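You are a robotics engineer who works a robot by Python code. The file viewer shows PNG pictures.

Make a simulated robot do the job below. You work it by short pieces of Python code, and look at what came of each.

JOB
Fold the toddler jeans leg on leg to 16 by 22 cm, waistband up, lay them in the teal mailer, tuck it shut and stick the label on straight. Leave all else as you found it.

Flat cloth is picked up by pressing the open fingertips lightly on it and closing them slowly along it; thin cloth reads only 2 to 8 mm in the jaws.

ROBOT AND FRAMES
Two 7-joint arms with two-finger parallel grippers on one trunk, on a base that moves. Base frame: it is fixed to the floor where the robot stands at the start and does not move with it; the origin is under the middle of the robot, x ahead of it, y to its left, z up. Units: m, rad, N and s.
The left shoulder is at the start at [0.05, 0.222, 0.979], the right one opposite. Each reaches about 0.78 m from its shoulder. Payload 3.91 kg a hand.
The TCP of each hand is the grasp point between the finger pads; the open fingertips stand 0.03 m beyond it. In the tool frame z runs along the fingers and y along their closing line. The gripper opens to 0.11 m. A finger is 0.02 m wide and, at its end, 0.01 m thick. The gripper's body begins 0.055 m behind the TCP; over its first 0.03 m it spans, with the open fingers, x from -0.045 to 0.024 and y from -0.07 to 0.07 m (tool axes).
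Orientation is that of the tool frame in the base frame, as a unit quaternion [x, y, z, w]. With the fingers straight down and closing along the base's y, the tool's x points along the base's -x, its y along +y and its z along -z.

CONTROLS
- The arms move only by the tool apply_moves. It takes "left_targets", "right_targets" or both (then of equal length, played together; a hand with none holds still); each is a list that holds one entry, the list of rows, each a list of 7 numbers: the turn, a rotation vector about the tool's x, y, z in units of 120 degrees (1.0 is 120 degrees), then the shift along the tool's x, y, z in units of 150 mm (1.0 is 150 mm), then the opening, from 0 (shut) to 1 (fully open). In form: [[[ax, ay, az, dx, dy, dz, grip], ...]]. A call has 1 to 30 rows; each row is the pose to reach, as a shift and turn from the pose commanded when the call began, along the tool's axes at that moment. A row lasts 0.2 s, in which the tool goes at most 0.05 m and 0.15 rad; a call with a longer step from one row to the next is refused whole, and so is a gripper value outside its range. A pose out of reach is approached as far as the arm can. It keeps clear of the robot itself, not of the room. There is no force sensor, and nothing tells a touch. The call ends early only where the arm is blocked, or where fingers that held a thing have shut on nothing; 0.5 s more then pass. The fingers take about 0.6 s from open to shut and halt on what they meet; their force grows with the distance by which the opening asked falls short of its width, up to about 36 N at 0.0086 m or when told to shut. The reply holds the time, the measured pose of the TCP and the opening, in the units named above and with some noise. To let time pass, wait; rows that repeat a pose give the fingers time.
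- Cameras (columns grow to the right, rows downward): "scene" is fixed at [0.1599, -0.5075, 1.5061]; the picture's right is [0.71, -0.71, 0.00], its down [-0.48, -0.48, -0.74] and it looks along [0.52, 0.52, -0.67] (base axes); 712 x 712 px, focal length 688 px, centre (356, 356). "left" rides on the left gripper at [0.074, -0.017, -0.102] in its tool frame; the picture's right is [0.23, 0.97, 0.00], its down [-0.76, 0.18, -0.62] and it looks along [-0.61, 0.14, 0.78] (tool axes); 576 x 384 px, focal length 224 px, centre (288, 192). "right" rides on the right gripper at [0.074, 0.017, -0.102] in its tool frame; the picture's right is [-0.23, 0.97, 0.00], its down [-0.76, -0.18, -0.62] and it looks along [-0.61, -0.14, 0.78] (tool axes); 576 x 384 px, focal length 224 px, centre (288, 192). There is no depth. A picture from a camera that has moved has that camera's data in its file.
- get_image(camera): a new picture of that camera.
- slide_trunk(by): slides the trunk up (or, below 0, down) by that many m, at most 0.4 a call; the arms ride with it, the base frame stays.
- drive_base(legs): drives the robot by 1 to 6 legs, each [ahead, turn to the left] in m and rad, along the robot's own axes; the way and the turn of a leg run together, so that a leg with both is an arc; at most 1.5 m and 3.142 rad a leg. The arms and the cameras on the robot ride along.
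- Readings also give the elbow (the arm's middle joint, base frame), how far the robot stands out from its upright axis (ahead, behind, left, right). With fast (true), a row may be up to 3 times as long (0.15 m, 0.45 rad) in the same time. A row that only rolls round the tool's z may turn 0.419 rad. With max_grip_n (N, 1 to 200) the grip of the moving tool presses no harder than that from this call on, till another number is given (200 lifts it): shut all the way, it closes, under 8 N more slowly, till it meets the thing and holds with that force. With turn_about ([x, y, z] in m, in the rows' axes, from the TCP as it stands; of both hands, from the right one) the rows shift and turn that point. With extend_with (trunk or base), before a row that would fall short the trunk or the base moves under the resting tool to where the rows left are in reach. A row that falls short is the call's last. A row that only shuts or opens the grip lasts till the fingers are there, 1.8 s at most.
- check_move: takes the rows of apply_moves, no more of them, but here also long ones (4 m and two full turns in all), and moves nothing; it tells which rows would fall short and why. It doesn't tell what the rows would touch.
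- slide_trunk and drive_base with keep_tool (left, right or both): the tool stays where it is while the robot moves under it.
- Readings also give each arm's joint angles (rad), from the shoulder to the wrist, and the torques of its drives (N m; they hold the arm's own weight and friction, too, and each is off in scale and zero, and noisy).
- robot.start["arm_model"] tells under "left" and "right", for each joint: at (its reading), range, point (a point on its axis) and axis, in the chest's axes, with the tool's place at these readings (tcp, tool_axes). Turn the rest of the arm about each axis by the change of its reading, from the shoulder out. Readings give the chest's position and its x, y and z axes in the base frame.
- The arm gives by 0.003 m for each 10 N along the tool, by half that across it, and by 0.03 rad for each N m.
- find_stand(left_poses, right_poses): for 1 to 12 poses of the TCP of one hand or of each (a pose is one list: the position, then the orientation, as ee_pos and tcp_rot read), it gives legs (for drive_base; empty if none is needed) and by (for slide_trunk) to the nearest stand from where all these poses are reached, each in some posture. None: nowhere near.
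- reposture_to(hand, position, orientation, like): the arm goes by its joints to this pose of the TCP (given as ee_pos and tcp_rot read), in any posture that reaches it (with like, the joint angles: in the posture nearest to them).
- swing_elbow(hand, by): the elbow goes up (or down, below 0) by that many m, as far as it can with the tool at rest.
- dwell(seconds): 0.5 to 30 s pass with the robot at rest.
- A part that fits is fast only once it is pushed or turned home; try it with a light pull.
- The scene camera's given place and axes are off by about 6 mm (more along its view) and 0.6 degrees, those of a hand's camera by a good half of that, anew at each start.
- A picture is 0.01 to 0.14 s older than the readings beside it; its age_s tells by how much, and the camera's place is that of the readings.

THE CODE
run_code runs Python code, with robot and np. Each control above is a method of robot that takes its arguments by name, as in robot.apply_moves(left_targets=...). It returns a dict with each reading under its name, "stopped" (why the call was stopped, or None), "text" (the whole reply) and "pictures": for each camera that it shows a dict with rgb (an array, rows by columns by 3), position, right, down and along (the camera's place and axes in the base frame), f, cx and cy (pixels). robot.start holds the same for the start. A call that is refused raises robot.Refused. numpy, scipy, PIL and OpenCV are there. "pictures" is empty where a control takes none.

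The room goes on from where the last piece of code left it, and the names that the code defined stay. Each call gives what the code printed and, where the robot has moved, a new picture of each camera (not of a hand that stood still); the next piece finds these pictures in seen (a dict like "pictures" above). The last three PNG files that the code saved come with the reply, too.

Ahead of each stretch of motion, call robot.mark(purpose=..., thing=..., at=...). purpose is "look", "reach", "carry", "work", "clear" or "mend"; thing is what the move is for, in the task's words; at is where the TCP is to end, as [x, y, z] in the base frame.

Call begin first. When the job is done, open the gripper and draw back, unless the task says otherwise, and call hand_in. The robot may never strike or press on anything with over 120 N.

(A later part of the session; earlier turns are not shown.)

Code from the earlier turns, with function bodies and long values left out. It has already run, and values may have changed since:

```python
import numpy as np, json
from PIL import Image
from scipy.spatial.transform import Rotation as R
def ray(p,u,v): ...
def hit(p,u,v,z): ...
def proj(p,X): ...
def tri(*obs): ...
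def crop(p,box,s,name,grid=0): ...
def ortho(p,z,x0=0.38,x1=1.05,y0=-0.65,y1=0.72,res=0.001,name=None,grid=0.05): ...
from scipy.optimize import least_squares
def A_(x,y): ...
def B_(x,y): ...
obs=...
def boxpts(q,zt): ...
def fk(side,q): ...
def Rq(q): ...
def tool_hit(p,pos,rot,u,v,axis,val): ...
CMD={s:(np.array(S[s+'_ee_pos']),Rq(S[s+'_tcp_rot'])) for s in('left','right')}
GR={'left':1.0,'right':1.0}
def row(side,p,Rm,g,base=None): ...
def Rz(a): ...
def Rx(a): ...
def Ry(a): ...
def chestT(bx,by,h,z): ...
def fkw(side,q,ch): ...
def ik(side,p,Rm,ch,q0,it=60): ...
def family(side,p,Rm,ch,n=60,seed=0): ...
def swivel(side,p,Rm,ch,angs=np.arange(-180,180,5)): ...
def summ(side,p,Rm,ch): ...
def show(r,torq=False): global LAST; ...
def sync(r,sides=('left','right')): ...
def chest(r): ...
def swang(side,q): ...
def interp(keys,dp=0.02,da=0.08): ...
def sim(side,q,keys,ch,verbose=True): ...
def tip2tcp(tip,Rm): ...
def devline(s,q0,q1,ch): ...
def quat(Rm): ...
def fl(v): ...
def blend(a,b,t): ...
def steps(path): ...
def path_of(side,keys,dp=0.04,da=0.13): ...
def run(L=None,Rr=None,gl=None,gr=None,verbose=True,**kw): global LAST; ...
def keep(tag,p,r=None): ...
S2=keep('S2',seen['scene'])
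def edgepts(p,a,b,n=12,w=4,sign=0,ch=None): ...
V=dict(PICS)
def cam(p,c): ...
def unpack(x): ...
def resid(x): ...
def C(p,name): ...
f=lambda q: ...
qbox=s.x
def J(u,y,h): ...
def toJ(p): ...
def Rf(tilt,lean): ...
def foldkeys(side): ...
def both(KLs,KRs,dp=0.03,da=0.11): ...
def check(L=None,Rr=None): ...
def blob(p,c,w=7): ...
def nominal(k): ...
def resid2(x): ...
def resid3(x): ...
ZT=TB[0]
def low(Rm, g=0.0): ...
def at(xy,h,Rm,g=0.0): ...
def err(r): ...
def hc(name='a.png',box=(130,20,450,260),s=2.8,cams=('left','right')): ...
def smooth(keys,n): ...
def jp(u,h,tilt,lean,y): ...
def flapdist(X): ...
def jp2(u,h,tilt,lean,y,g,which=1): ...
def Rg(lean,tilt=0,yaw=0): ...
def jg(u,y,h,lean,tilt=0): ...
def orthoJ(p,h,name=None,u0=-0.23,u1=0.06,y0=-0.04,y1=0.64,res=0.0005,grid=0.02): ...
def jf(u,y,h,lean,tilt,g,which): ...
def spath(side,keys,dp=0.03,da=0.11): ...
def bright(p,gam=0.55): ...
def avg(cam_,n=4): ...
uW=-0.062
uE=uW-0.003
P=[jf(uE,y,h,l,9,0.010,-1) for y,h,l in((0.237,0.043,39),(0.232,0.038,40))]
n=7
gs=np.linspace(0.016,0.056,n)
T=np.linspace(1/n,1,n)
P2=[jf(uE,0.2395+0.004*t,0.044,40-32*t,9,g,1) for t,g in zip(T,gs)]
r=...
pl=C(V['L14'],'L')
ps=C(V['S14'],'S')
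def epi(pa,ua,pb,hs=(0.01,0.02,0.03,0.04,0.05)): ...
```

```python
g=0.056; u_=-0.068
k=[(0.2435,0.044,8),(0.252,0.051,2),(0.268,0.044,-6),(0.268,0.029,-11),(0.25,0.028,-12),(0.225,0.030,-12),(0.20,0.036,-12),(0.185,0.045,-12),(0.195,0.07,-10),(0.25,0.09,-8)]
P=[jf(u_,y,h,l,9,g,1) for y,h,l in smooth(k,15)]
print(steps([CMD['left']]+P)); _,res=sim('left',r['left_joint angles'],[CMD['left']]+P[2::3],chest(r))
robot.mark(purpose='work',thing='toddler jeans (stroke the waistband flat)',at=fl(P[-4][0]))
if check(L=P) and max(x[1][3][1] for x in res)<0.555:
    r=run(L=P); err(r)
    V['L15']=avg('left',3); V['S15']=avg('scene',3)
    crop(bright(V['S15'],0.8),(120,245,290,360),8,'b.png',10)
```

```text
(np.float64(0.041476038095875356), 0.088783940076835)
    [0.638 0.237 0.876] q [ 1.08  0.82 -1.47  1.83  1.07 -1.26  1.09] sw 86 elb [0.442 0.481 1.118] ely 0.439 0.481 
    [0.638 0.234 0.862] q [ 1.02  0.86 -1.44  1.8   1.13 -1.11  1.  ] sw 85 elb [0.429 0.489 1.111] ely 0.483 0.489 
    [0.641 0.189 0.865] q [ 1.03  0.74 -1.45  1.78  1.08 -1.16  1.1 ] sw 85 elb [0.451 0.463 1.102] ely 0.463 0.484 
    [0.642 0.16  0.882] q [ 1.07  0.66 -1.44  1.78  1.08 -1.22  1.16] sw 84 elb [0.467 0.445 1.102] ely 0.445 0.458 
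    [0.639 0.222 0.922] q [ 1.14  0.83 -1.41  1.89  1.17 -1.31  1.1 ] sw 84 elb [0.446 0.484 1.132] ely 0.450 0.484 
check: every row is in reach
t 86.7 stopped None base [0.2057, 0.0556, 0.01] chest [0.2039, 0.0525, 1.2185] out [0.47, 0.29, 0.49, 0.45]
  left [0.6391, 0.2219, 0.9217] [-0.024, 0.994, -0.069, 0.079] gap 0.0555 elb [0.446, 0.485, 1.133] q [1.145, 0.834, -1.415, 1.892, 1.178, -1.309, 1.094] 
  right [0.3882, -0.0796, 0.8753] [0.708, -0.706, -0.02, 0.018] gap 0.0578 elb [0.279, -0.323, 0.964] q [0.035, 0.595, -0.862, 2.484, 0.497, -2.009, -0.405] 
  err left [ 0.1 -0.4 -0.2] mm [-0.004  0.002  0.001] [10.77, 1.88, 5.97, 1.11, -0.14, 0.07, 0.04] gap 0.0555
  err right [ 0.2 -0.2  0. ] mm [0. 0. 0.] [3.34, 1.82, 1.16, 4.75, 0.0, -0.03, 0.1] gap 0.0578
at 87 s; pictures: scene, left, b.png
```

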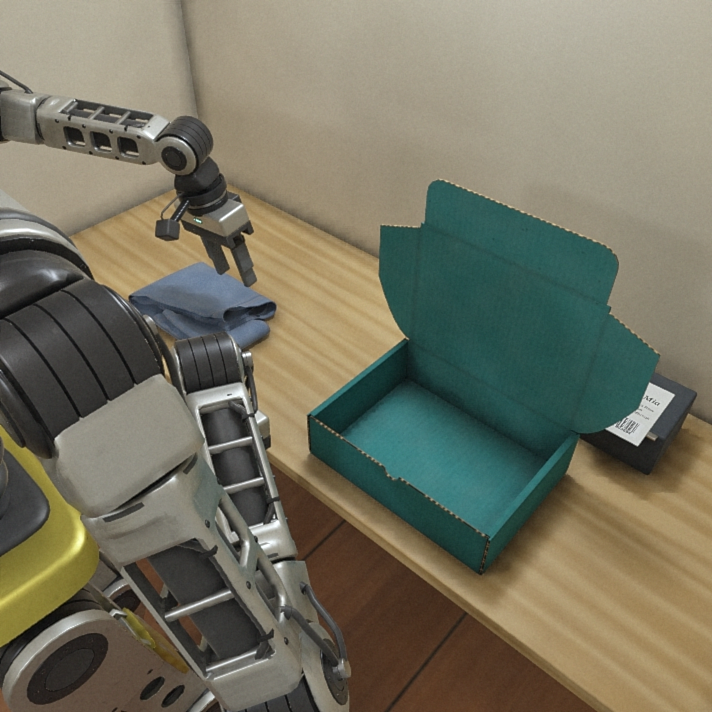

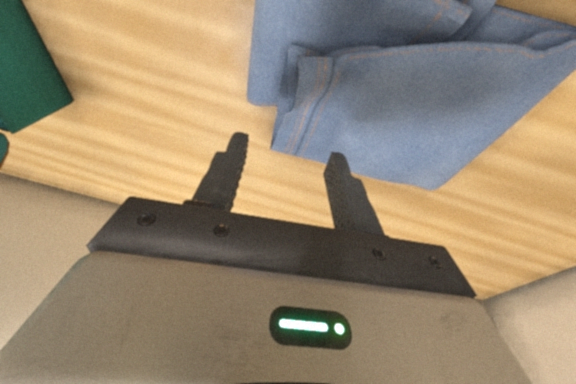

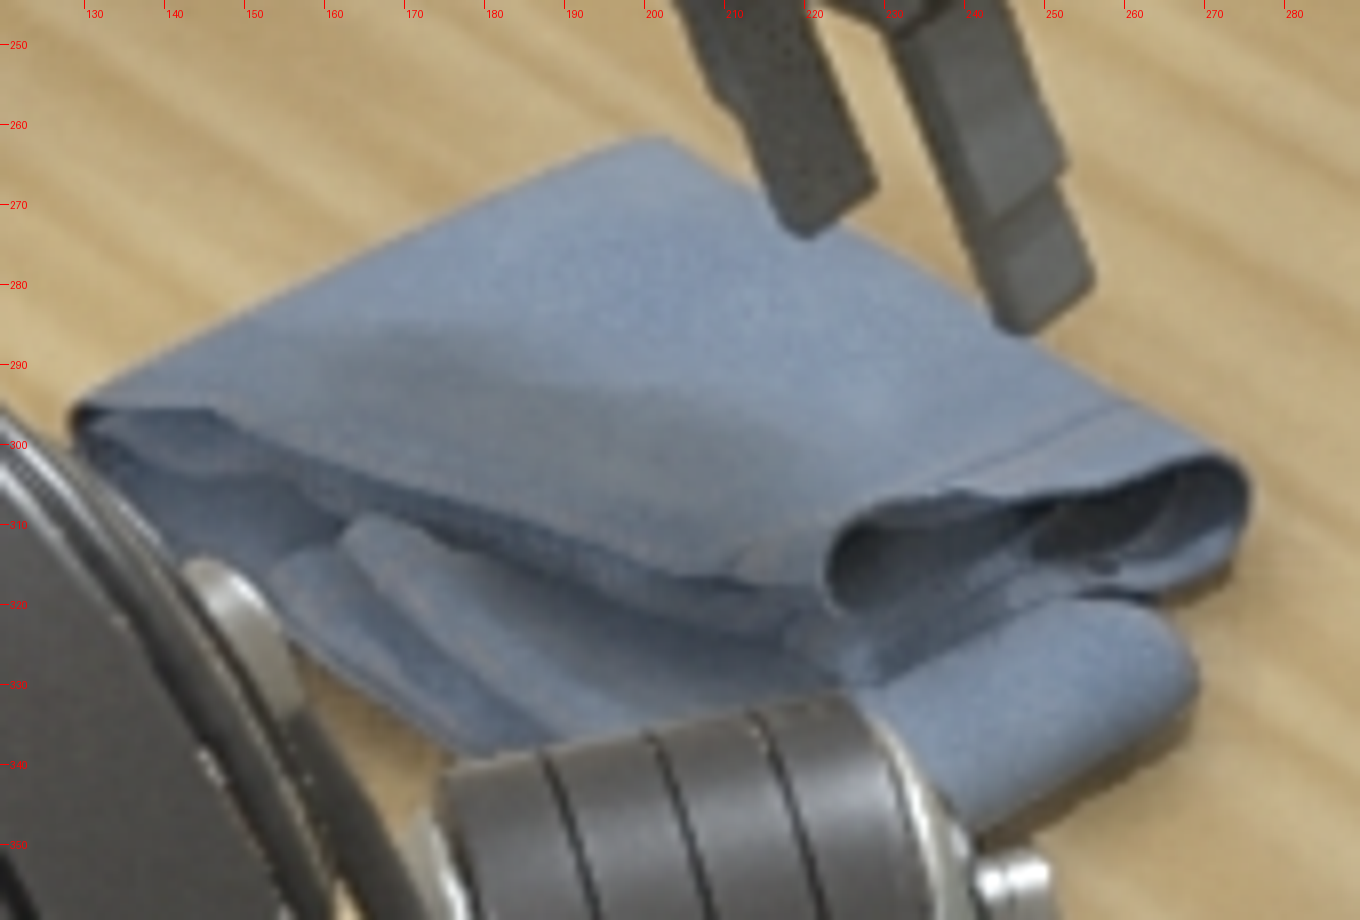

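```python
pl=C(V['L15'],'L'); ps=C(V['S15'],'S')
a=orthoJ(ps,0.02,y0=0.10,y1=0.46,res=0.0004); b=orthoJ(pl,0.02,y0=0.10,y1=0.46,res=0.0004)
Image.fromarray(np.hstack([a,b])).save('c.png')
crop(V['L15'],(220,0,576,220),4,'a.png',10)
for nm,o in dict(farL=((pl,432,188),(ps,201,262)),wfar=((pl,273,149),(ps,275,304)),wnear=((pl,299,58),(ps,224,314)),wlow=((pl,289,45),(ps,227,331)),hemfar=((pl,250,101),(ps,267,325))).items():
    X,e=tri(*o); print(nm,np.round(toJ(X),3),round(X[2]-ZT,3),e[0])
```

```text
farL [-0.027  0.375] 0.029 0.00025098913778934506
wfar [-0.015  0.202] 0.02 6.527769792727594e-05
wnear [-0.114  0.21 ] 0.053 0.002971209806683035
wlow [-0.117  0.2  ] 0.028 0.0003687700457156905
hemfar [-0.061  0.172] 0.02 0.0005402322745175731
at 87 s; pictures: c.png, a.png
```

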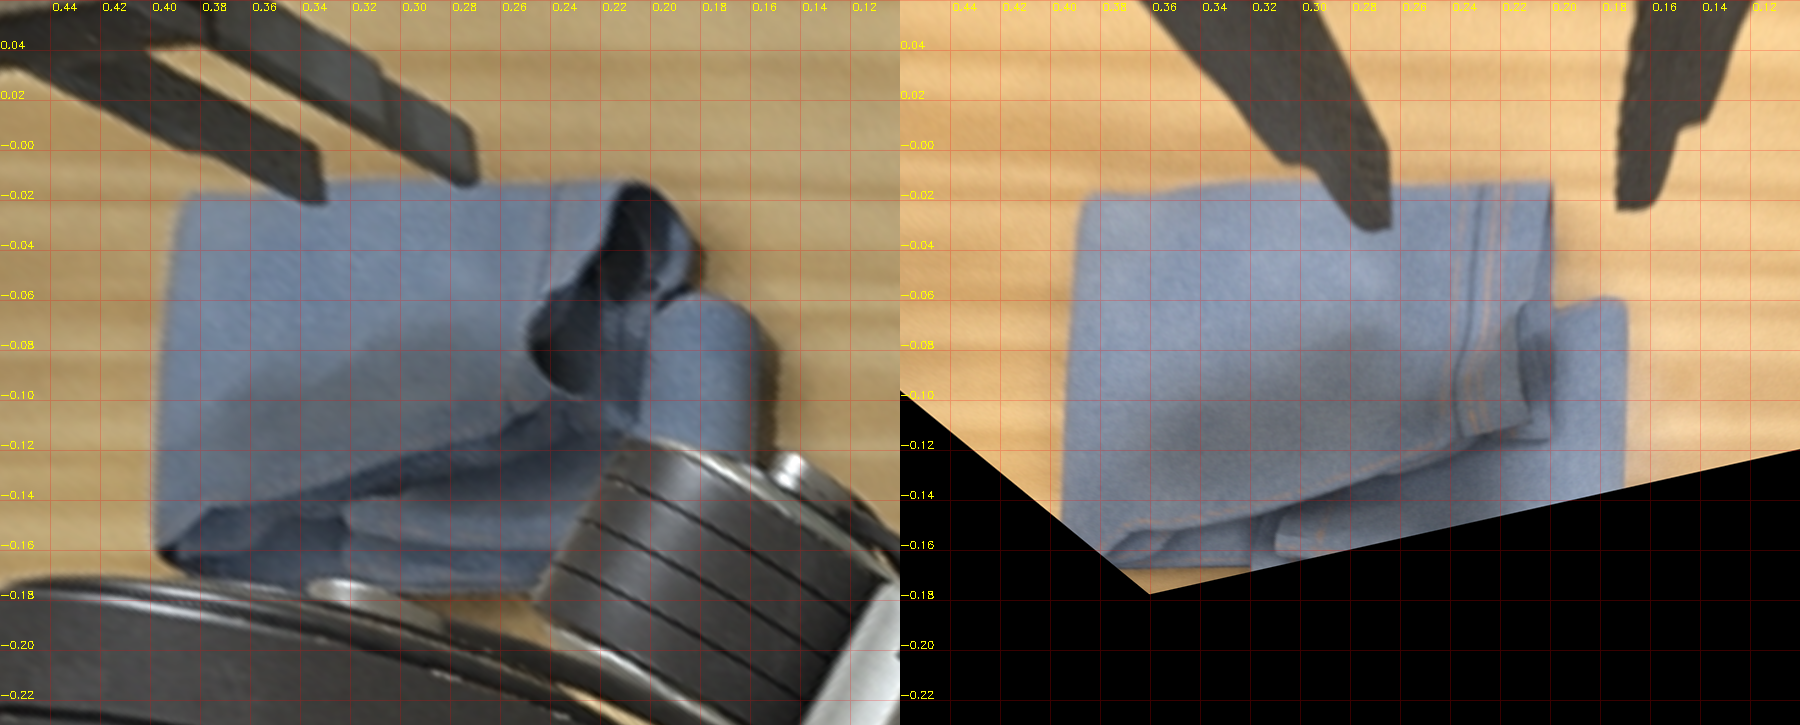

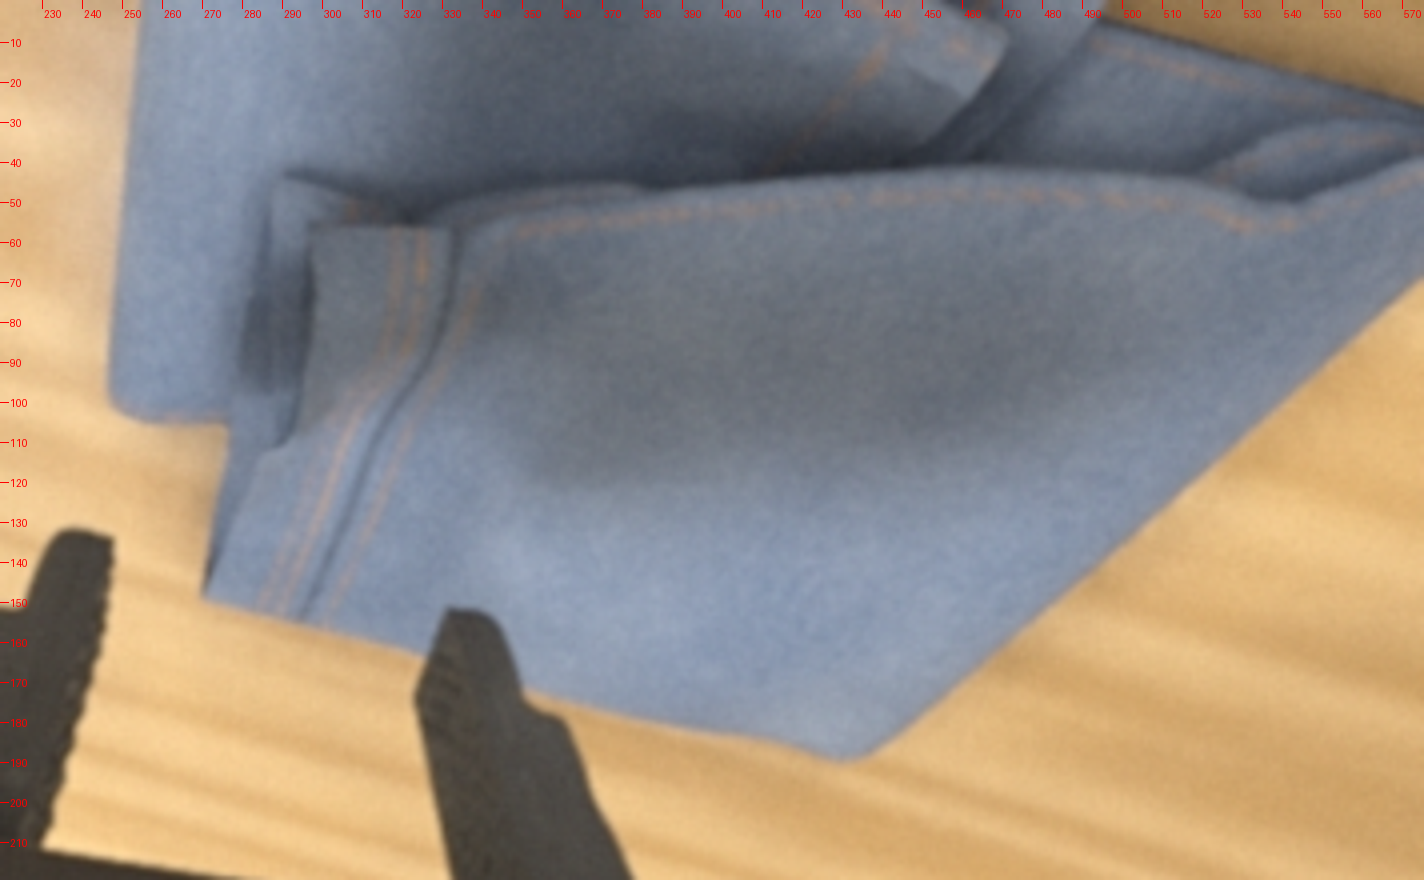

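```python
scC=C(S2,'S')
f=lambda q: np.concatenate([proj(scC,boxpts(q,ZT)[k])-v for k,v in obs.items()]+[[(q[7]-q[4]+0.004)*100]])
qbox=least_squares(f,qbox).x; print(qbox,np.degrees(qbox[[2,6,9,10]]))
BP=boxpts(qbox,ZT)
for k,v in BP.items(): print(k,v,np.round(toJ(v),4))
print('centre',toJ(qbox[:2]))
uP=-0.091; yPL=0.342; yPR=0.222
dY=toJ(qbox[:2])[1]-0.2805; dU=toJ(qbox[:2])[0]-uP; print(dY,dU)
KLl=[CMD['left'],jf(uP,yPL,0.06,-12,8,0.06,-1),jf(uP,yPL,0.012,-13,6,0.06,-1),jf(uP,yPL,0.012,-18,6,0.025,-1),jf(uP,yPL,0.14,-10,14,0.025,-1),jf(uP-0.008,yPL+dY,0.14,-4,14,0.025,-1),jf(uP+dU,yPL+dY,0.02,-3,7,0.025,-1)]
KRr=[CMD['right'],jf(-0.16,0.10,0.09,12,16,0.06,1),jf(uP,yPR,0.07,18,10,0.062,1),jf(uP,yPR,0.018,19,8,0.062,1),jf(uP,yPR,0.018,22,8,0.03,1),jf(uP,yPR,0.145,12,14,0.03,1),jf(uP-0.008,yPR+dY,0.145,4,14,0.03,1),jf(uP+dU,yPR+dY,0.025,3,7,0.03,1)]
print('left'); sim('left',r['left_joint angles'],KLl,chest(r)); print('right'); sim('right',r['right_joint angles'],KRr,chest(r));
```

```text
[ 0.6482 -0.1883  0.061   0.2744  0.1987  0.0747  1.5694  0.1944  0.2514
  0.0176 -0.0059  0.0633  0.0079  0.0223] [ 3.4949 89.9215  1.0059 -0.336 ]
FLt [ 0.5407 -0.0574  0.8734] [-0.1875 -0.0466]
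FLb [ 0.5407 -0.0574  0.7987] [-0.1875 -0.0466]
FRt [ 0.5574 -0.3313  0.8734] [-0.1866 -0.3206]
FRb [ 0.5574 -0.3313  0.7987] [-0.1866 -0.3206]
BLt [ 0.739  -0.0453  0.8734] [ 0.0112 -0.046 ]
BRt [ 0.7558 -0.3192  0.8734] [ 0.0121 -0.3199]
BRb [ 0.7558 -0.3192  0.7987] [ 0.0121 -0.3199]
BLb [ 0.739  -0.0453  0.7987] [ 0.0112 -0.046 ]
LL [ 0.7395 -0.0568  1.0678] [ 0.011  -0.0575]
LR [ 0.7548 -0.3078  1.0678] [ 0.0118 -0.3084]
fL0 [ 0.7395 -0.0568  1.0599] [ 0.011  -0.0575]
fR0 [ 0.7548 -0.3078  1.0599] [ 0.0118 -0.3084]
fL [0.7346 0.0063 1.0377] [0.0097 0.0057]
fR [ 0.7591 -0.3709  1.0377] [ 0.0125 -0.3716]
centre (np.float64(-0.08770084410745285), np.float64(-0.1832790715858024))
-0.46377907158580245 0.0032991558925471454
left
    [0.609 0.372 0.882] q [ 1.    1.24 -1.41  1.84  1.38 -1.02  0.62] sw 87 elb [0.348 0.551 1.159] ely 0.491 0.551 
    [0.61  0.373 0.833] q [ 0.94  1.16 -1.45  1.7   1.4  -0.94  0.55] sw 87 elb [0.36  0.542 1.14 ] ely 0.542 0.550 
    [0.611 0.358 0.835] q [ 0.92  1.16 -1.43  1.69  1.49 -0.9   0.49] sw 87 elb [0.36  0.541 1.138] ely 0.541 0.541 
    [0.607 0.354 0.965] q [ 1.13  1.32 -1.33  2.06  1.34 -1.16  0.78] sw 86 elb [0.334 0.56  1.183] ely 0.543 0.560 
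    [ 0.626 -0.113  0.967] q [ 1.28 -0.27 -1.47  1.21  1.01 -1.54  1.49] sw 82 elb [0.523 0.18  1.14 ] ely 0.180 0.557 
    [ 0.64  -0.113  0.848] q [ 1.09 -0.38 -1.55  0.77  1.01 -1.31  1.26] sw 89 elb [0.492 0.149 1.095] ely 0.149 0.179 
right
    [0.555 0.055 0.911] q [ 0.19 -0.03 -0.67  2.06  0.11 -1.88  0.65] sw 21 elb [ 0.328 -0.149  0.93 ] ely -0.326 -0.149 
    [0.621 0.178 0.887] q [ 0.43 -0.32 -0.64  1.43  0.16 -1.64  0.67] sw 17 elb [ 0.387 -0.063  0.972] ely -0.143 -0.063 
    [0.621 0.178 0.835] q [ 0.41 -0.3  -0.62  1.3   0.19 -1.49  0.63] sw 19 elb [ 0.381 -0.068  0.967] ely -0.068 -0.064 
    [0.62  0.191 0.839] q [ 0.4  -0.32 -0.61  1.28  0.22 -1.46  0.62] sw 18 elb [ 0.38  -0.063  0.969] ely -0.065 -0.063 
    [0.616 0.196 0.969] q [ 0.61 -0.38 -0.75  1.49  0.15 -1.85  0.83] sw 18 elb [ 0.422 -0.044  1.004] ely -0.061 -0.044 
    [ 0.634 -0.265  0.972] q [ 0.35  0.76 -0.12  1.97  0.89 -1.85  0.35] sw 40 elb [ 0.351 -0.371  1.02 ] ely -0.371 -0.050 
    [ 0.649 -0.264  0.853] q [ 0.31  0.66 -0.28  1.66  0.74 -1.64  0.24] sw 38 elb [ 0.35  -0.346  0.997] ely -0.369 -0.346
at 87 s; pictures: none, as the robot has not moved
```

```python
robot.mark(purpose='reach',thing='folded jeans',at=fl(jf(uP,yPL,0.012,-13,6,0.06,-1)[0]))
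r=robot.swing_elbow(hand='left',by=-0.14); show(r); print(swang('left',r['left_joint angles']))
_,res=sim('left',r['left_joint angles'],KLl,chest(r))
gL=0.062; gR=0.064
L=spath('left',[jf(uP+0.005,yPL-0.02,0.075,-12,8,gL,-1),jf(uP,yPL,0.052,-13,6,gL,-1)])
Rr=spath('right',[jf(-0.17,0.10,0.095,12,16,gR,1),jf(uP-0.005,yPR-0.005,0.085,18,10,gR,1),jf(uP,yPR,0.068,19,8,gR,1)])
print(len(L),len(Rr))
if check(L,Rr) and max(x[1][3][1] for x in res)<0.55:
    r=run(L,Rr,gl=gL/0.11,gr=gR/0.11); err(r)
```

```text
t 88.4 stopped None base [0.2057, 0.0556, 0.01] chest [0.2038, 0.0528, 1.22] out [0.47, 0.29, 0.43, 0.45]
  left [0.6392, 0.2222, 0.9217] [-0.023, 0.994, -0.066, 0.08] gap 0.0555 elb [0.399, 0.414, 1.001] q [0.534, 0.515, -0.585, 1.892, 0.759, -1.792, 0.77] 
  right [0.3882, -0.0794, 0.8752] [0.708, -0.706, -0.02, 0.018] gap 0.0578 elb [0.279, -0.323, 0.966] q [0.033, 0.597, -0.866, 2.478, 0.494, -2.002, -0.407] 
43.25439067305138
    [0.609 0.372 0.882] q [ 0.21  0.87 -0.27  1.83  1.03 -1.52  0.42] sw 49 elb [0.309 0.499 1.031] ely 0.421 0.499 
    [0.61  0.373 0.833] q [ 0.2   0.81 -0.32  1.7   1.   -1.44  0.34] sw 46 elb [0.309 0.487 1.017] ely 0.487 0.497 
    [0.611 0.358 0.835] q [ 0.19  0.79 -0.3   1.69  1.07 -1.42  0.31] sw 45 elb [0.308 0.483 1.013] ely 0.483 0.485 
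    [0.607 0.354 0.965] q [ 0.28  0.92 -0.22  2.06  1.06 -1.65  0.58] sw 51 elb [0.319 0.51  1.049] ely 0.486 0.510 
    [ 0.626 -0.113  0.967] q [ 0.97 -0.35 -1.1   1.21  0.53 -1.76  1.26] sw 50 elb [0.482 0.158 1.072] ely 0.158 0.506 
    [ 0.64  -0.113  0.848] q [ 1.08 -0.38 -1.54  0.77  1.   -1.31  1.25] sw 88 elb [0.491 0.149 1.095] ely 0.149 0.158 
6 26
Traceback (most recent call last):
  File "code65", line 9, in <module>
    if check(L,Rr) and max(x[1][3][1] for x in res)<0.55:
       ~~~~~^^^^^^
  File "code30", line 17, in check
    t=robot.check_move(**a)['text']; print('check:',t); return t=='every row is in reach'
      ~~~~~~~~~~~~~~~~^^^^^
Refused: give rows for one hand, or as many for the one as for the other
at 88 s; pictures: scene
```

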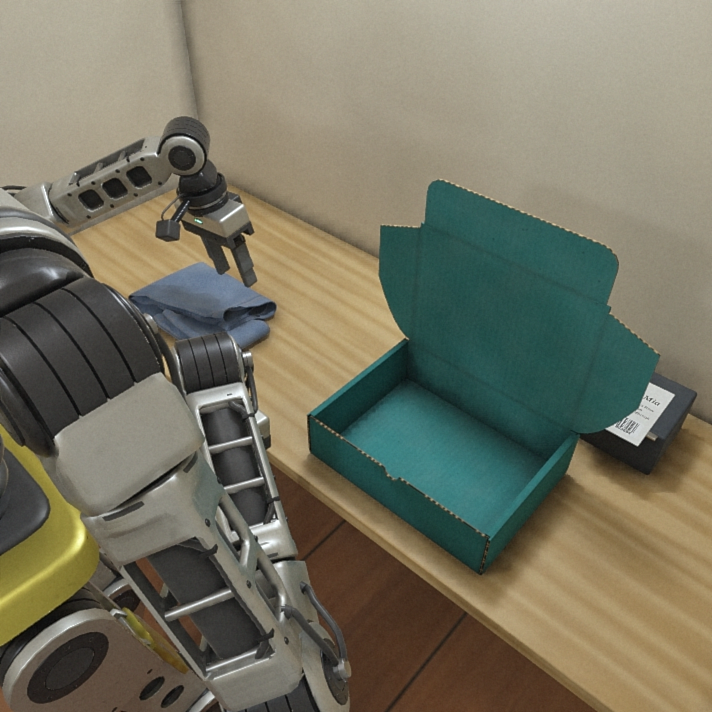

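```python
def check(L=None,Rr=None):
    a={}; n=max(len(L or []),len(Rr or []))
    for s,P in(('left',L),('right',Rr)):
        if P is not None:
            P=list(P)+[P[-1]]*(n-len(P))
            idx=np.unique(np.linspace(0,n-1,min(30,n)).round().astype(int)); a[s+'_targets']=[[row(s,*P[i],GR[s]) for i in idx]]
    t=robot.check_move(**a)['text']; print('check:',t); return t=='every row is in reach'
def boxgrid(lo,hi,d=0.006):
    ax=[np.linspace(a,b,max(2,int((b-a)/d)+1)) for a,b in zip(lo,hi)]; G=np.stack(np.meshgrid(*ax,indexing='ij'),-1).reshape(-1,3)
    return G[(np.isclose(G,lo)|np.isclose(G,hi)).any(1)]
def handpts(side,g):
    sg=-1 if side=='left' else 1
    parts={'body':np.vstack([boxgrid([-0.024,-0.052,-0.105],[0.024,0.052,-0.052]),boxgrid([-0.045,-0.025,-0.105],[-0.024,0.025,-0.06])]),'wrist':boxgrid([-0.034,-0.034,-0.222],[0.034,0.034,-0.105],0.01),'cam':boxgrid([0.064,sg*0.018-0.016,-0.128],[0.099,sg*0.018+0.016,-0.094])}
    for nm,s_ in(('f+',1),('f-',-1)):
        F=np.vstack([boxgrid([-0.01,g/2,0.008],[0.01,g/2+0.01,0.03],0.004),boxgrid([-0.01,g/2,-0.068],[0.01,g/2+0.016,0.008],0.005)]); F[:,1]*=s_; parts[nm]=F
    return parts
BYAW=qbox[2]; BR=R.from_euler('z',BYAW).as_matrix(); BO=np.array([qbox[0],qbox[1],ZT]); BW,BD,BH=qbox[3],qbox[4],qbox[5]
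def toB(X): return (np.asarray(X)-BO)@BR
def fromB(p): return BO+np.asarray(p,float)@BR.T
def sdbox(P,lo,hi):
    c=(np.array(lo)+hi)/2; h=(np.array(hi)-lo)/2; q=np.abs(P-c)-h
    return np.linalg.norm(np.maximum(q,0),axis=1)+np.minimum(q.max(1),0)
def walls(): return {'front':([-BD/2,-BW/2,0],[-BD/2+0.003,BW/2,BH]),'Lwall':([-BD/2,BW/2-0.01,0],[BD/2,BW/2,BH]),'Rwall':([-BD/2,-BW/2,0],[BD/2,-BW/2+0.01,BH]),'back':([BD/2-0.003,-BW/2,0],[BD/2,BW/2,BH]),'lid':([BD/2-0.003,-0.19,BH],[BD/2,0.19,BH+0.19]),'tuck':([BD/2-0.003,-0.125,BH+0.19],[BD/2,0.125,BH+0.265])}
def clear(side,P,g,W=None):
    W=W or walls(); best={}
    for i,(p,Rm) in enumerate(P):
        for nm,H in handpts(side,g if np.isscalar(g) else g[i]).items():
            X=toB(p+H@Rm.T)
            for w,(lo,hi) in W.items():
                d=sdbox(X,lo,hi).min()
                if d<best.get(w,(9,))[0]: best[w]=(round(float(d),4),nm,i)
    print(side,{k:v for k,v in best.items() if v[0]<0.04}); return min(v[0] for v in best.values())
L=spath('left',[jf(uP+0.005,yPL-0.02,0.075,-12,8,gL,-1),jf(uP,yPL,0.052,-13,6,gL,-1)],dp=0.012,da=0.03)
Rr=spath('right',[jf(-0.17,0.10,0.095,12,16,gR,1),jf(uP-0.005,yPR-0.005,0.085,18,10,gR,1),jf(uP,yPR,0.068,19,8,gR,1)],da=0.125)
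print(len(L),len(Rr))
if clear('right',Rr,gR)>0.015 and check(L,Rr):
    r=run(L,Rr,gl=gL/0.11,gr=gR/0.11); err(r)
```

```text
14 27
right {'front': (0.0288, 'f-', 12), 'Lwall': (0.0288, 'f-', 12)}
check: every row is in reach
t 94.3 stopped None base [0.2057, 0.0556, 0.01] chest [0.2037, 0.0527, 1.2193] out [0.46, 0.29, 0.51, 0.29]
  left [0.6101, 0.3731, 0.8731] [-0.022, 0.992, -0.11, 0.054] gap 0.0625 elb [0.313, 0.493, 1.025] q [0.222, 0.834, -0.269, 1.784, 1.038, -1.548, 0.387] 
  right [0.621, 0.1774, 0.8845] [-0.04, 0.983, 0.167, 0.064] gap 0.0638 elb [0.417, -0.094, 0.98] q [0.545, -0.202, -0.775, 1.408, 0.389, -1.592, 0.812] 
  err left [-0.1 -0.4  0.3] mm [ 0.003  0.002 -0.001] [7.48, 8.39, 4.98, 2.82, 0.1, 0.13, 0.07] gap 0.0625
  err right [-0.4  0.7  0. ] mm [0.001 0.    0.   ] [9.82, -6.08, 1.31, 5.39, 0.16, 0.46, 0.04] gap 0.0638
at 94 s; pictures: scene, right, left
```

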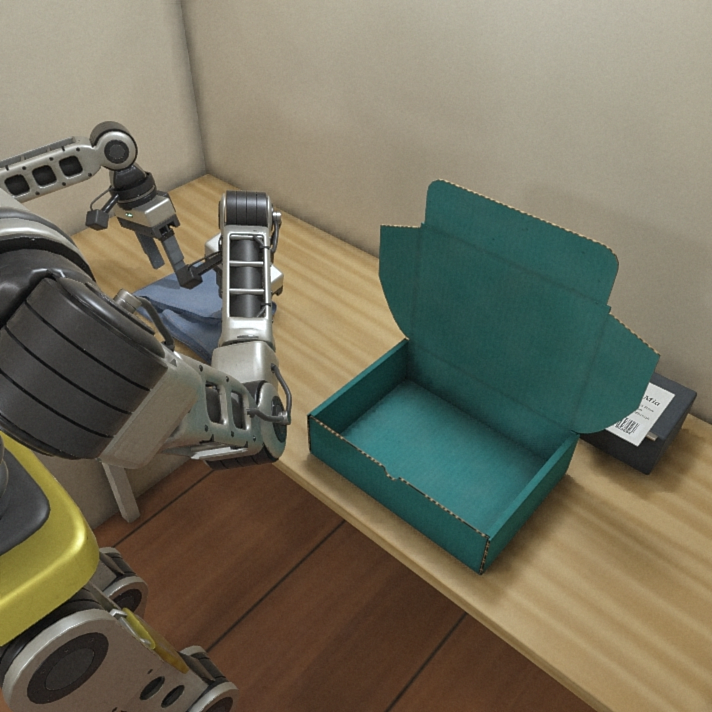

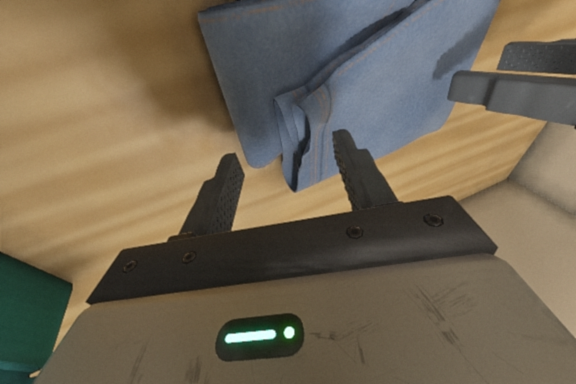

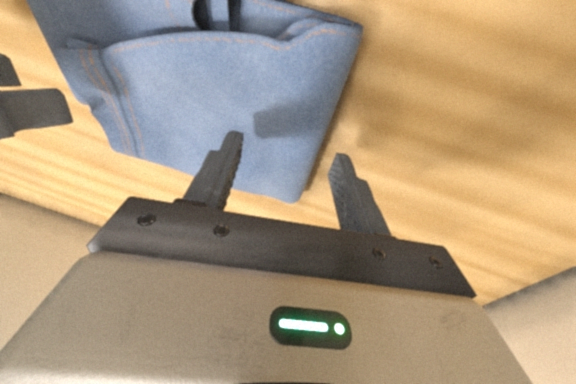

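```python
yPR=0.226; gR=0.068
L=[jf(uP,yPL,h,l,6,gL,-1) for h,l in((0.042,-12),(0.032,-11),(0.023,-11),(0.016,-11),(0.0115,-11))]
Rr=[jf(uP,y,h,l,7,gR,1) for y,h,l in((0.230,0.058,17),(0.230,0.045,16),(0.228,0.033,15),(yPR,0.024,15),(yPR,0.0185,15))]
robot.mark(purpose='reach',thing='folded jeans',at=fl(Rr[-1][0]))
if check(L,Rr):
    r=run(L,Rr,gr=gR/0.11); err(r); hc(box=(150,0,450,240),s=3)
```

```text
check: every row is in reach
t 95.6 stopped None base [0.2056, 0.0556, 0.01] chest [0.2024, 0.052, 1.2197] out [0.46, 0.29, 0.5, 0.29]
  left [0.6103, 0.3721, 0.8377] [-0.021, 0.994, -0.092, 0.057] gap 0.0624 elb [0.311, 0.484, 1.015] q [0.204, 0.796, -0.323, 1.719, 0.955, -1.475, 0.363] 
  right [0.6207, 0.1805, 0.841] [-0.037, 0.988, 0.135, 0.058] gap 0.0678 elb [0.414, -0.086, 0.981] q [0.539, -0.227, -0.813, 1.255, 0.342, -1.503, 0.805] 
  err left [ 0.2 -0.6  4.1] mm [ 0.005 -0.005 -0.005] [5.42, 6.52, 3.19, 1.48, -0.27, 0.0, 0.11] gap 0.0624
  err right [-0.5  0.4  3.8] mm [ 0.006 -0.003  0.001] [8.2, -4.1, 0.35, 2.84, -0.37, 0.11, 0.09] gap 0.0678
at 96 s; pictures: scene, right, left, a.png
```

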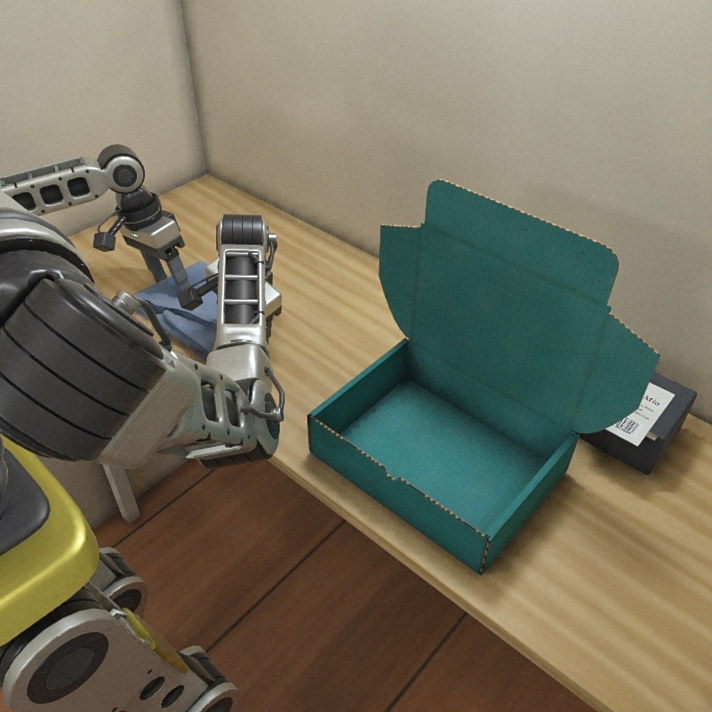

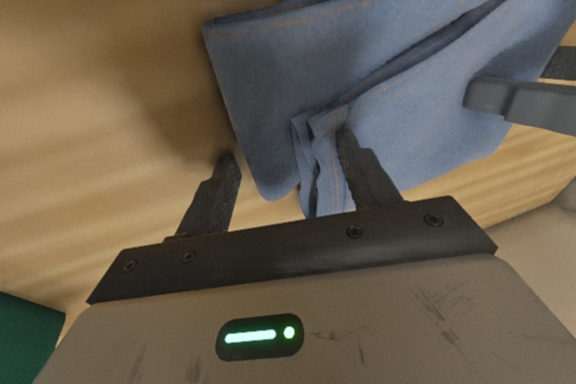

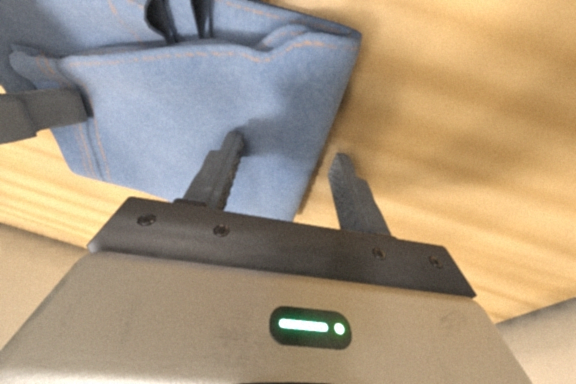

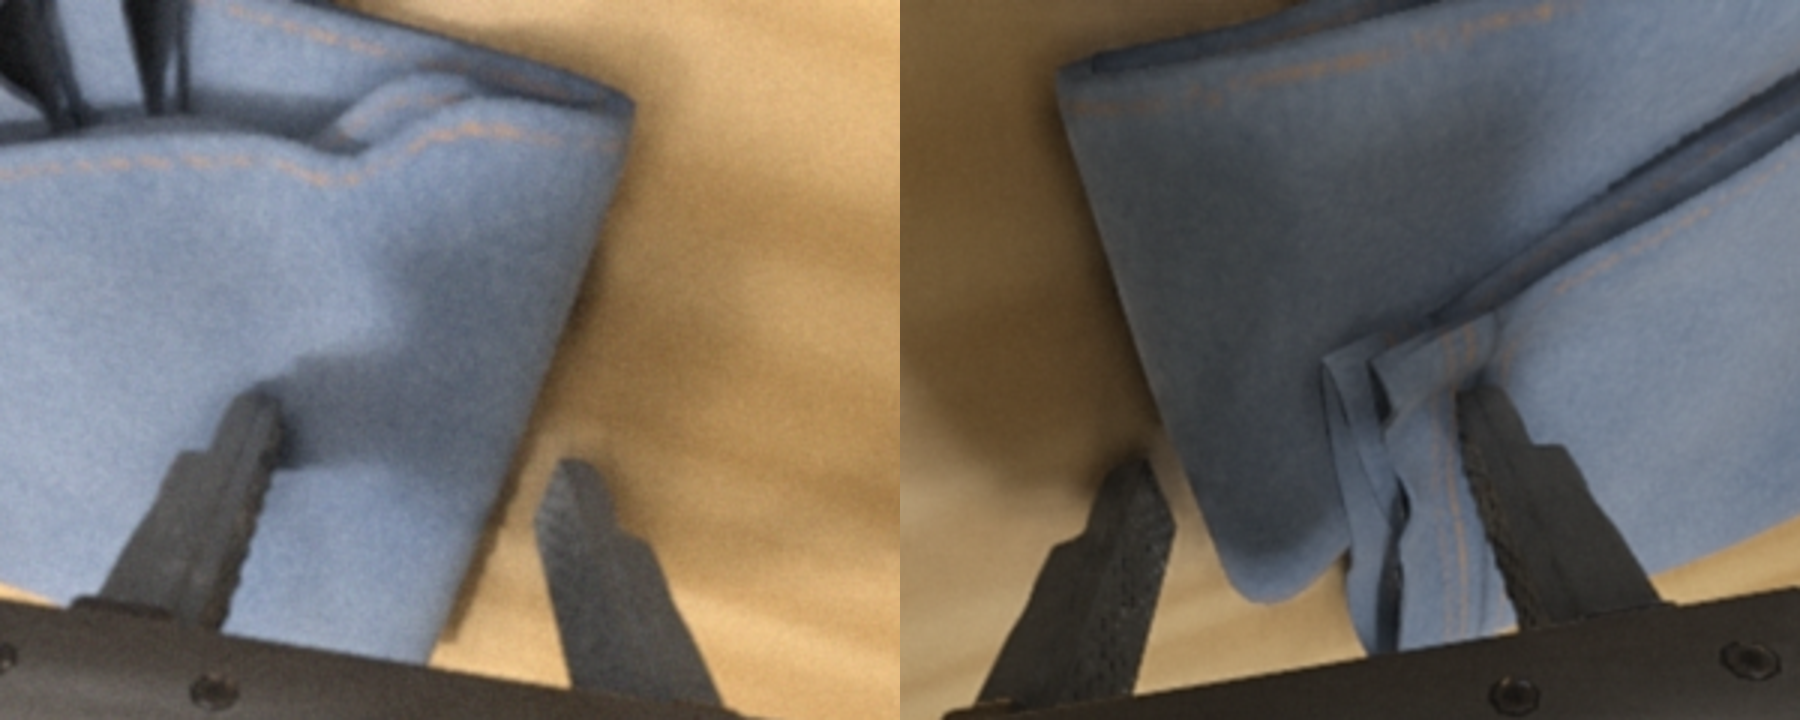

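```python
n=11
gl_=np.linspace(gL,0.018,n+1)[1:]; gr_=np.linspace(gR,0.024,n+1)[1:]
L=[jf(uP,yPL,0.012,-min(25,np.degrees(np.arcsin(0.0115/max(g,0.021)))),6,max(g,0.021),-1) for g in gl_]
Rr=[jf(uP,yPR,0.019,min(28,np.degrees(np.arcsin(0.0172/max(g,0.029)))),7,max(g,0.029),1) for g in gr_]
print(steps([CMD['left']]+L),steps([CMD['right']]+Rr))
robot.mark(purpose='work',thing='folded jeans (grip both ends)',at=fl(Rr[-1][0]))
if check(L,Rr):
    r=run(L+[L[-1]],Rr+[Rr[-1]],gl=list(gl_/0.11)+[0],gr=list(gr_/0.11)+[0],max_grip_n=22); err(r); hc(box=(150,0,450,240),s=3)
```

```text
(np.float64(0.002000000000000004), 0.04836159687895664) (np.float64(0.002000000000000003), 0.04419941362259335)
check: every row is in reach
t 98.7 stopped None base [0.2057, 0.0556, 0.01] chest [0.2028, 0.052, 1.2194] out [0.46, 0.29, 0.49, 0.29]
  left [0.612, 0.3587, 0.8367] [-0.017, 0.975, -0.214, 0.058] gap 0.0154 elb [0.304, 0.48, 1.008] q [0.162, 0.768, -0.225, 1.628, 1.185, -1.412, 0.206] 
  right [0.6204, 0.193, 0.8418] [-0.042, 0.967, 0.245, 0.055] gap 0.0151 elb [0.4, -0.097, 0.968] q [0.471, -0.194, -0.735, 1.302, 0.468, -1.356, 0.698] 
  err left [ 1.  -0.1  3.4] mm [ 0.001 -0.001  0.001] [5.0, 6.41, 2.55, 2.04, -0.24, 0.03, 0.06] gap 0.0154
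  err right [-0.1 -0.8  4.6] mm [ 0.004 -0.005 -0.002] [7.26, -5.28, -0.38, 3.12, 0.13, 0.02, 0.06] gap 0.0151
at 99 s; pictures: scene, right, left, a.png
```

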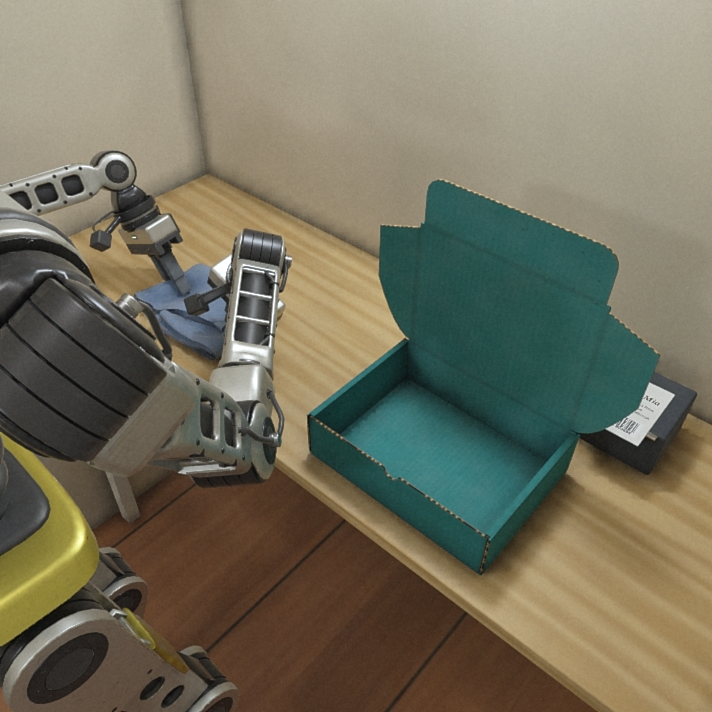

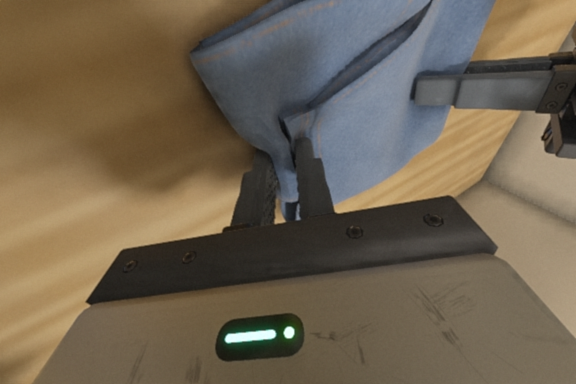

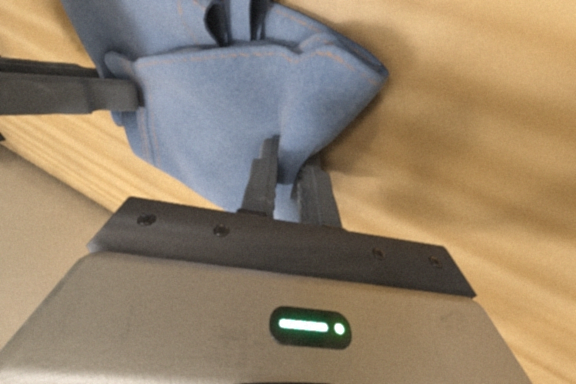

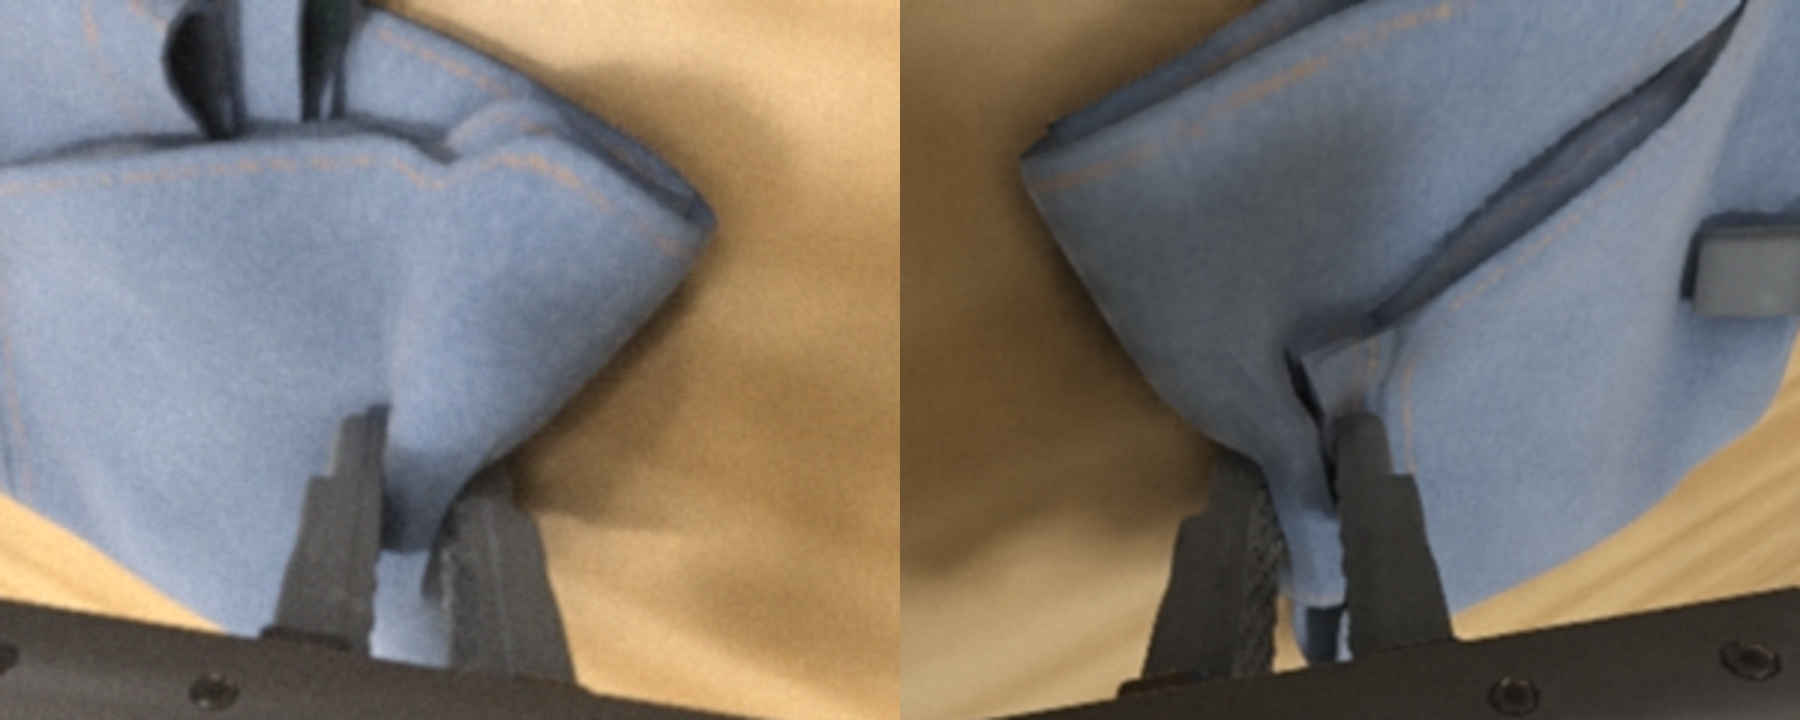

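```python
yPL=0.3445; yPR=0.220; g=0.0152
def pair(du,dy,h,lean,tilt,gl=0.0152,gr=0.0152,spread=0.0):
    return jf(uP+du,yPL+dy+spread,h,-lean[0],tilt,gl,-1),jf(uP+du,yPR+dy-spread,h+0.006,lean[1],tilt,gr,1)
K=[pair(0,0,h,l,t) for h,l,t in((0.018,(25,28),6.5),(0.028,(24,27),7),(0.043,(22,25),7.5),(0.062,(20,22),8),(0.082,(18,19),8.5),(0.10,(16,17),9),(0.113,(15,15),9.5),(0.12,(14,14),10))]
L=[k[0] for k in K]; Rr=[k[1] for k in K]
print(steps([CMD['left']]+L),steps([CMD['right']]+Rr))
robot.mark(purpose='carry',thing='folded jeans',at=fl(pair(dU,dY,0.02,(12,12),7)[1][0]))
if check(L,Rr):
    r=run(L,Rr); err(r)
```

```text
(np.float64(0.020575366913627338), 0.03598077682984293) (np.float64(0.020926721909922074), 0.05308195299489845)
check: every row is in reach
t 100.8 stopped None base [0.2057, 0.0556, 0.01] chest [0.204, 0.0527, 1.2193] out [0.45, 0.29, 0.52, 0.29]
  left [0.6095, 0.3534, 0.9454] [-0.017, 0.989, -0.12, 0.088] gap 0.015 elb [0.321, 0.504, 1.041] q [0.281, 0.887, -0.216, 1.965, 1.119, -1.644, 0.518] 
  right [0.6178, 0.2001, 0.951] [-0.041, 0.988, 0.125, 0.083] gap 0.0117 elb [0.47, -0.089, 1.027] q [0.801, -0.208, -0.967, 1.419, 0.559, -1.703, 1.061] 
  err left [ 0.6 -0.2 -0.2] mm [-0.002  0.004 -0.002] [7.48, 8.36, 5.82, 2.63, -0.06, 0.26, 0.02] gap 0.015
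  err right [ 0.   0.2 -0.6] mm [ 0.002 -0.     0.004] [10.75, -5.58, 3.18, 4.61, -0.13, 0.3, 0.01] gap 0.0117
at 101 s; pictures: scene, right, left
```

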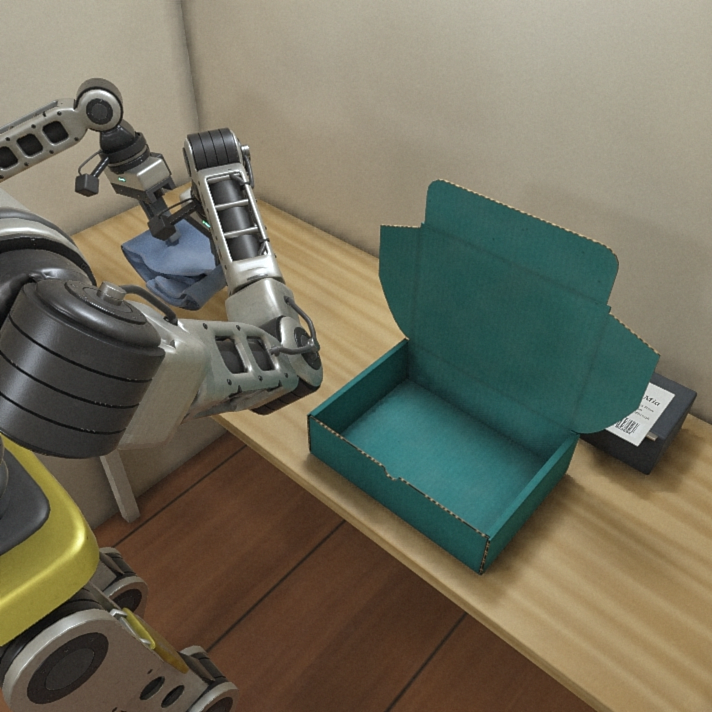

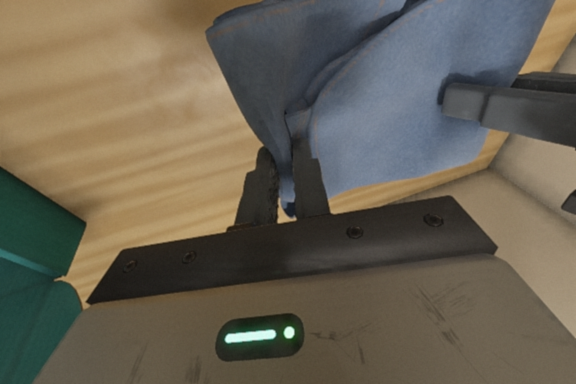

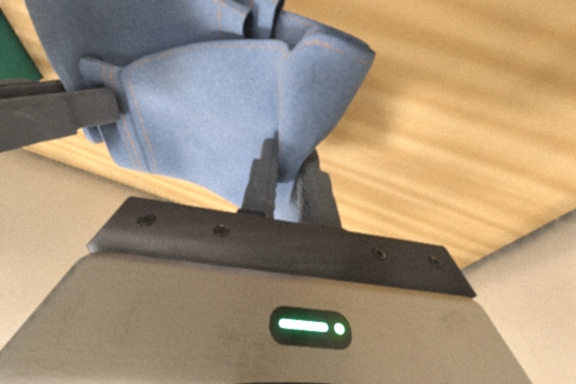

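```python
ps=C(seen['scene'],'S'); pl=C(seen['left'],'L'); pr=C(seen['right'],'R')
crop(bright(seen['scene'],0.8),(105,200,245,325),9,'a.png',10)
for uv in ((197,308),(172,303),(140,277)):
    print(uv,[(h,np.round(toJ(hit(ps,*uv,ZT+h)),3).tolist()) for h in(0.05,0.07,0.09,0.11)])
X,e=tri((pl,374,52),(ps,121,247)); print(np.round(toJ(X),3),X[2]-ZT,e)
for uv in ((206,32),(217,17)):
    print(uv,[(h,np.round(toJ(hit(pr,*uv,ZT+h)),3).tolist(),proj(ps,hit(pr,*uv,ZT+h)).round().tolist()) for h in(0.07,0.09,0.11)])
```

```text
(197, 308) [(0.05, [-0.128, 0.255]), (0.07, [-0.142, 0.233]), (0.09, [-0.156, 0.211]), (0.11, [-0.17, 0.189])]
(172, 303) [(0.05, [-0.146, 0.294]), (0.07, [-0.159, 0.271]), (0.09, [-0.173, 0.248]), (0.11, [-0.186, 0.224])]
(140, 277) [(0.05, [-0.139, 0.389]), (0.07, [-0.152, 0.363]), (0.09, [-0.166, 0.337]), (0.11, [-0.179, 0.311])]
[-0.164  0.378] 0.12509358043579166 [0.0006313732016064578, 0.0006313732016063912]
(206, 32) [(0.07, [-0.159, 0.19], [206.0, 326.0]), (0.09, [-0.162, 0.191], [202.0, 316.0]), (0.11, [-0.166, 0.192], [198.0, 306.0])]
(217, 17) [(0.07, [-0.164, 0.199], [200.0, 325.0]), (0.09, [-0.167, 0.199], [196.0, 315.0]), (0.11, [-0.17, 0.199], [193.0, 305.0])]
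at 101 s; pictures: a.png
```

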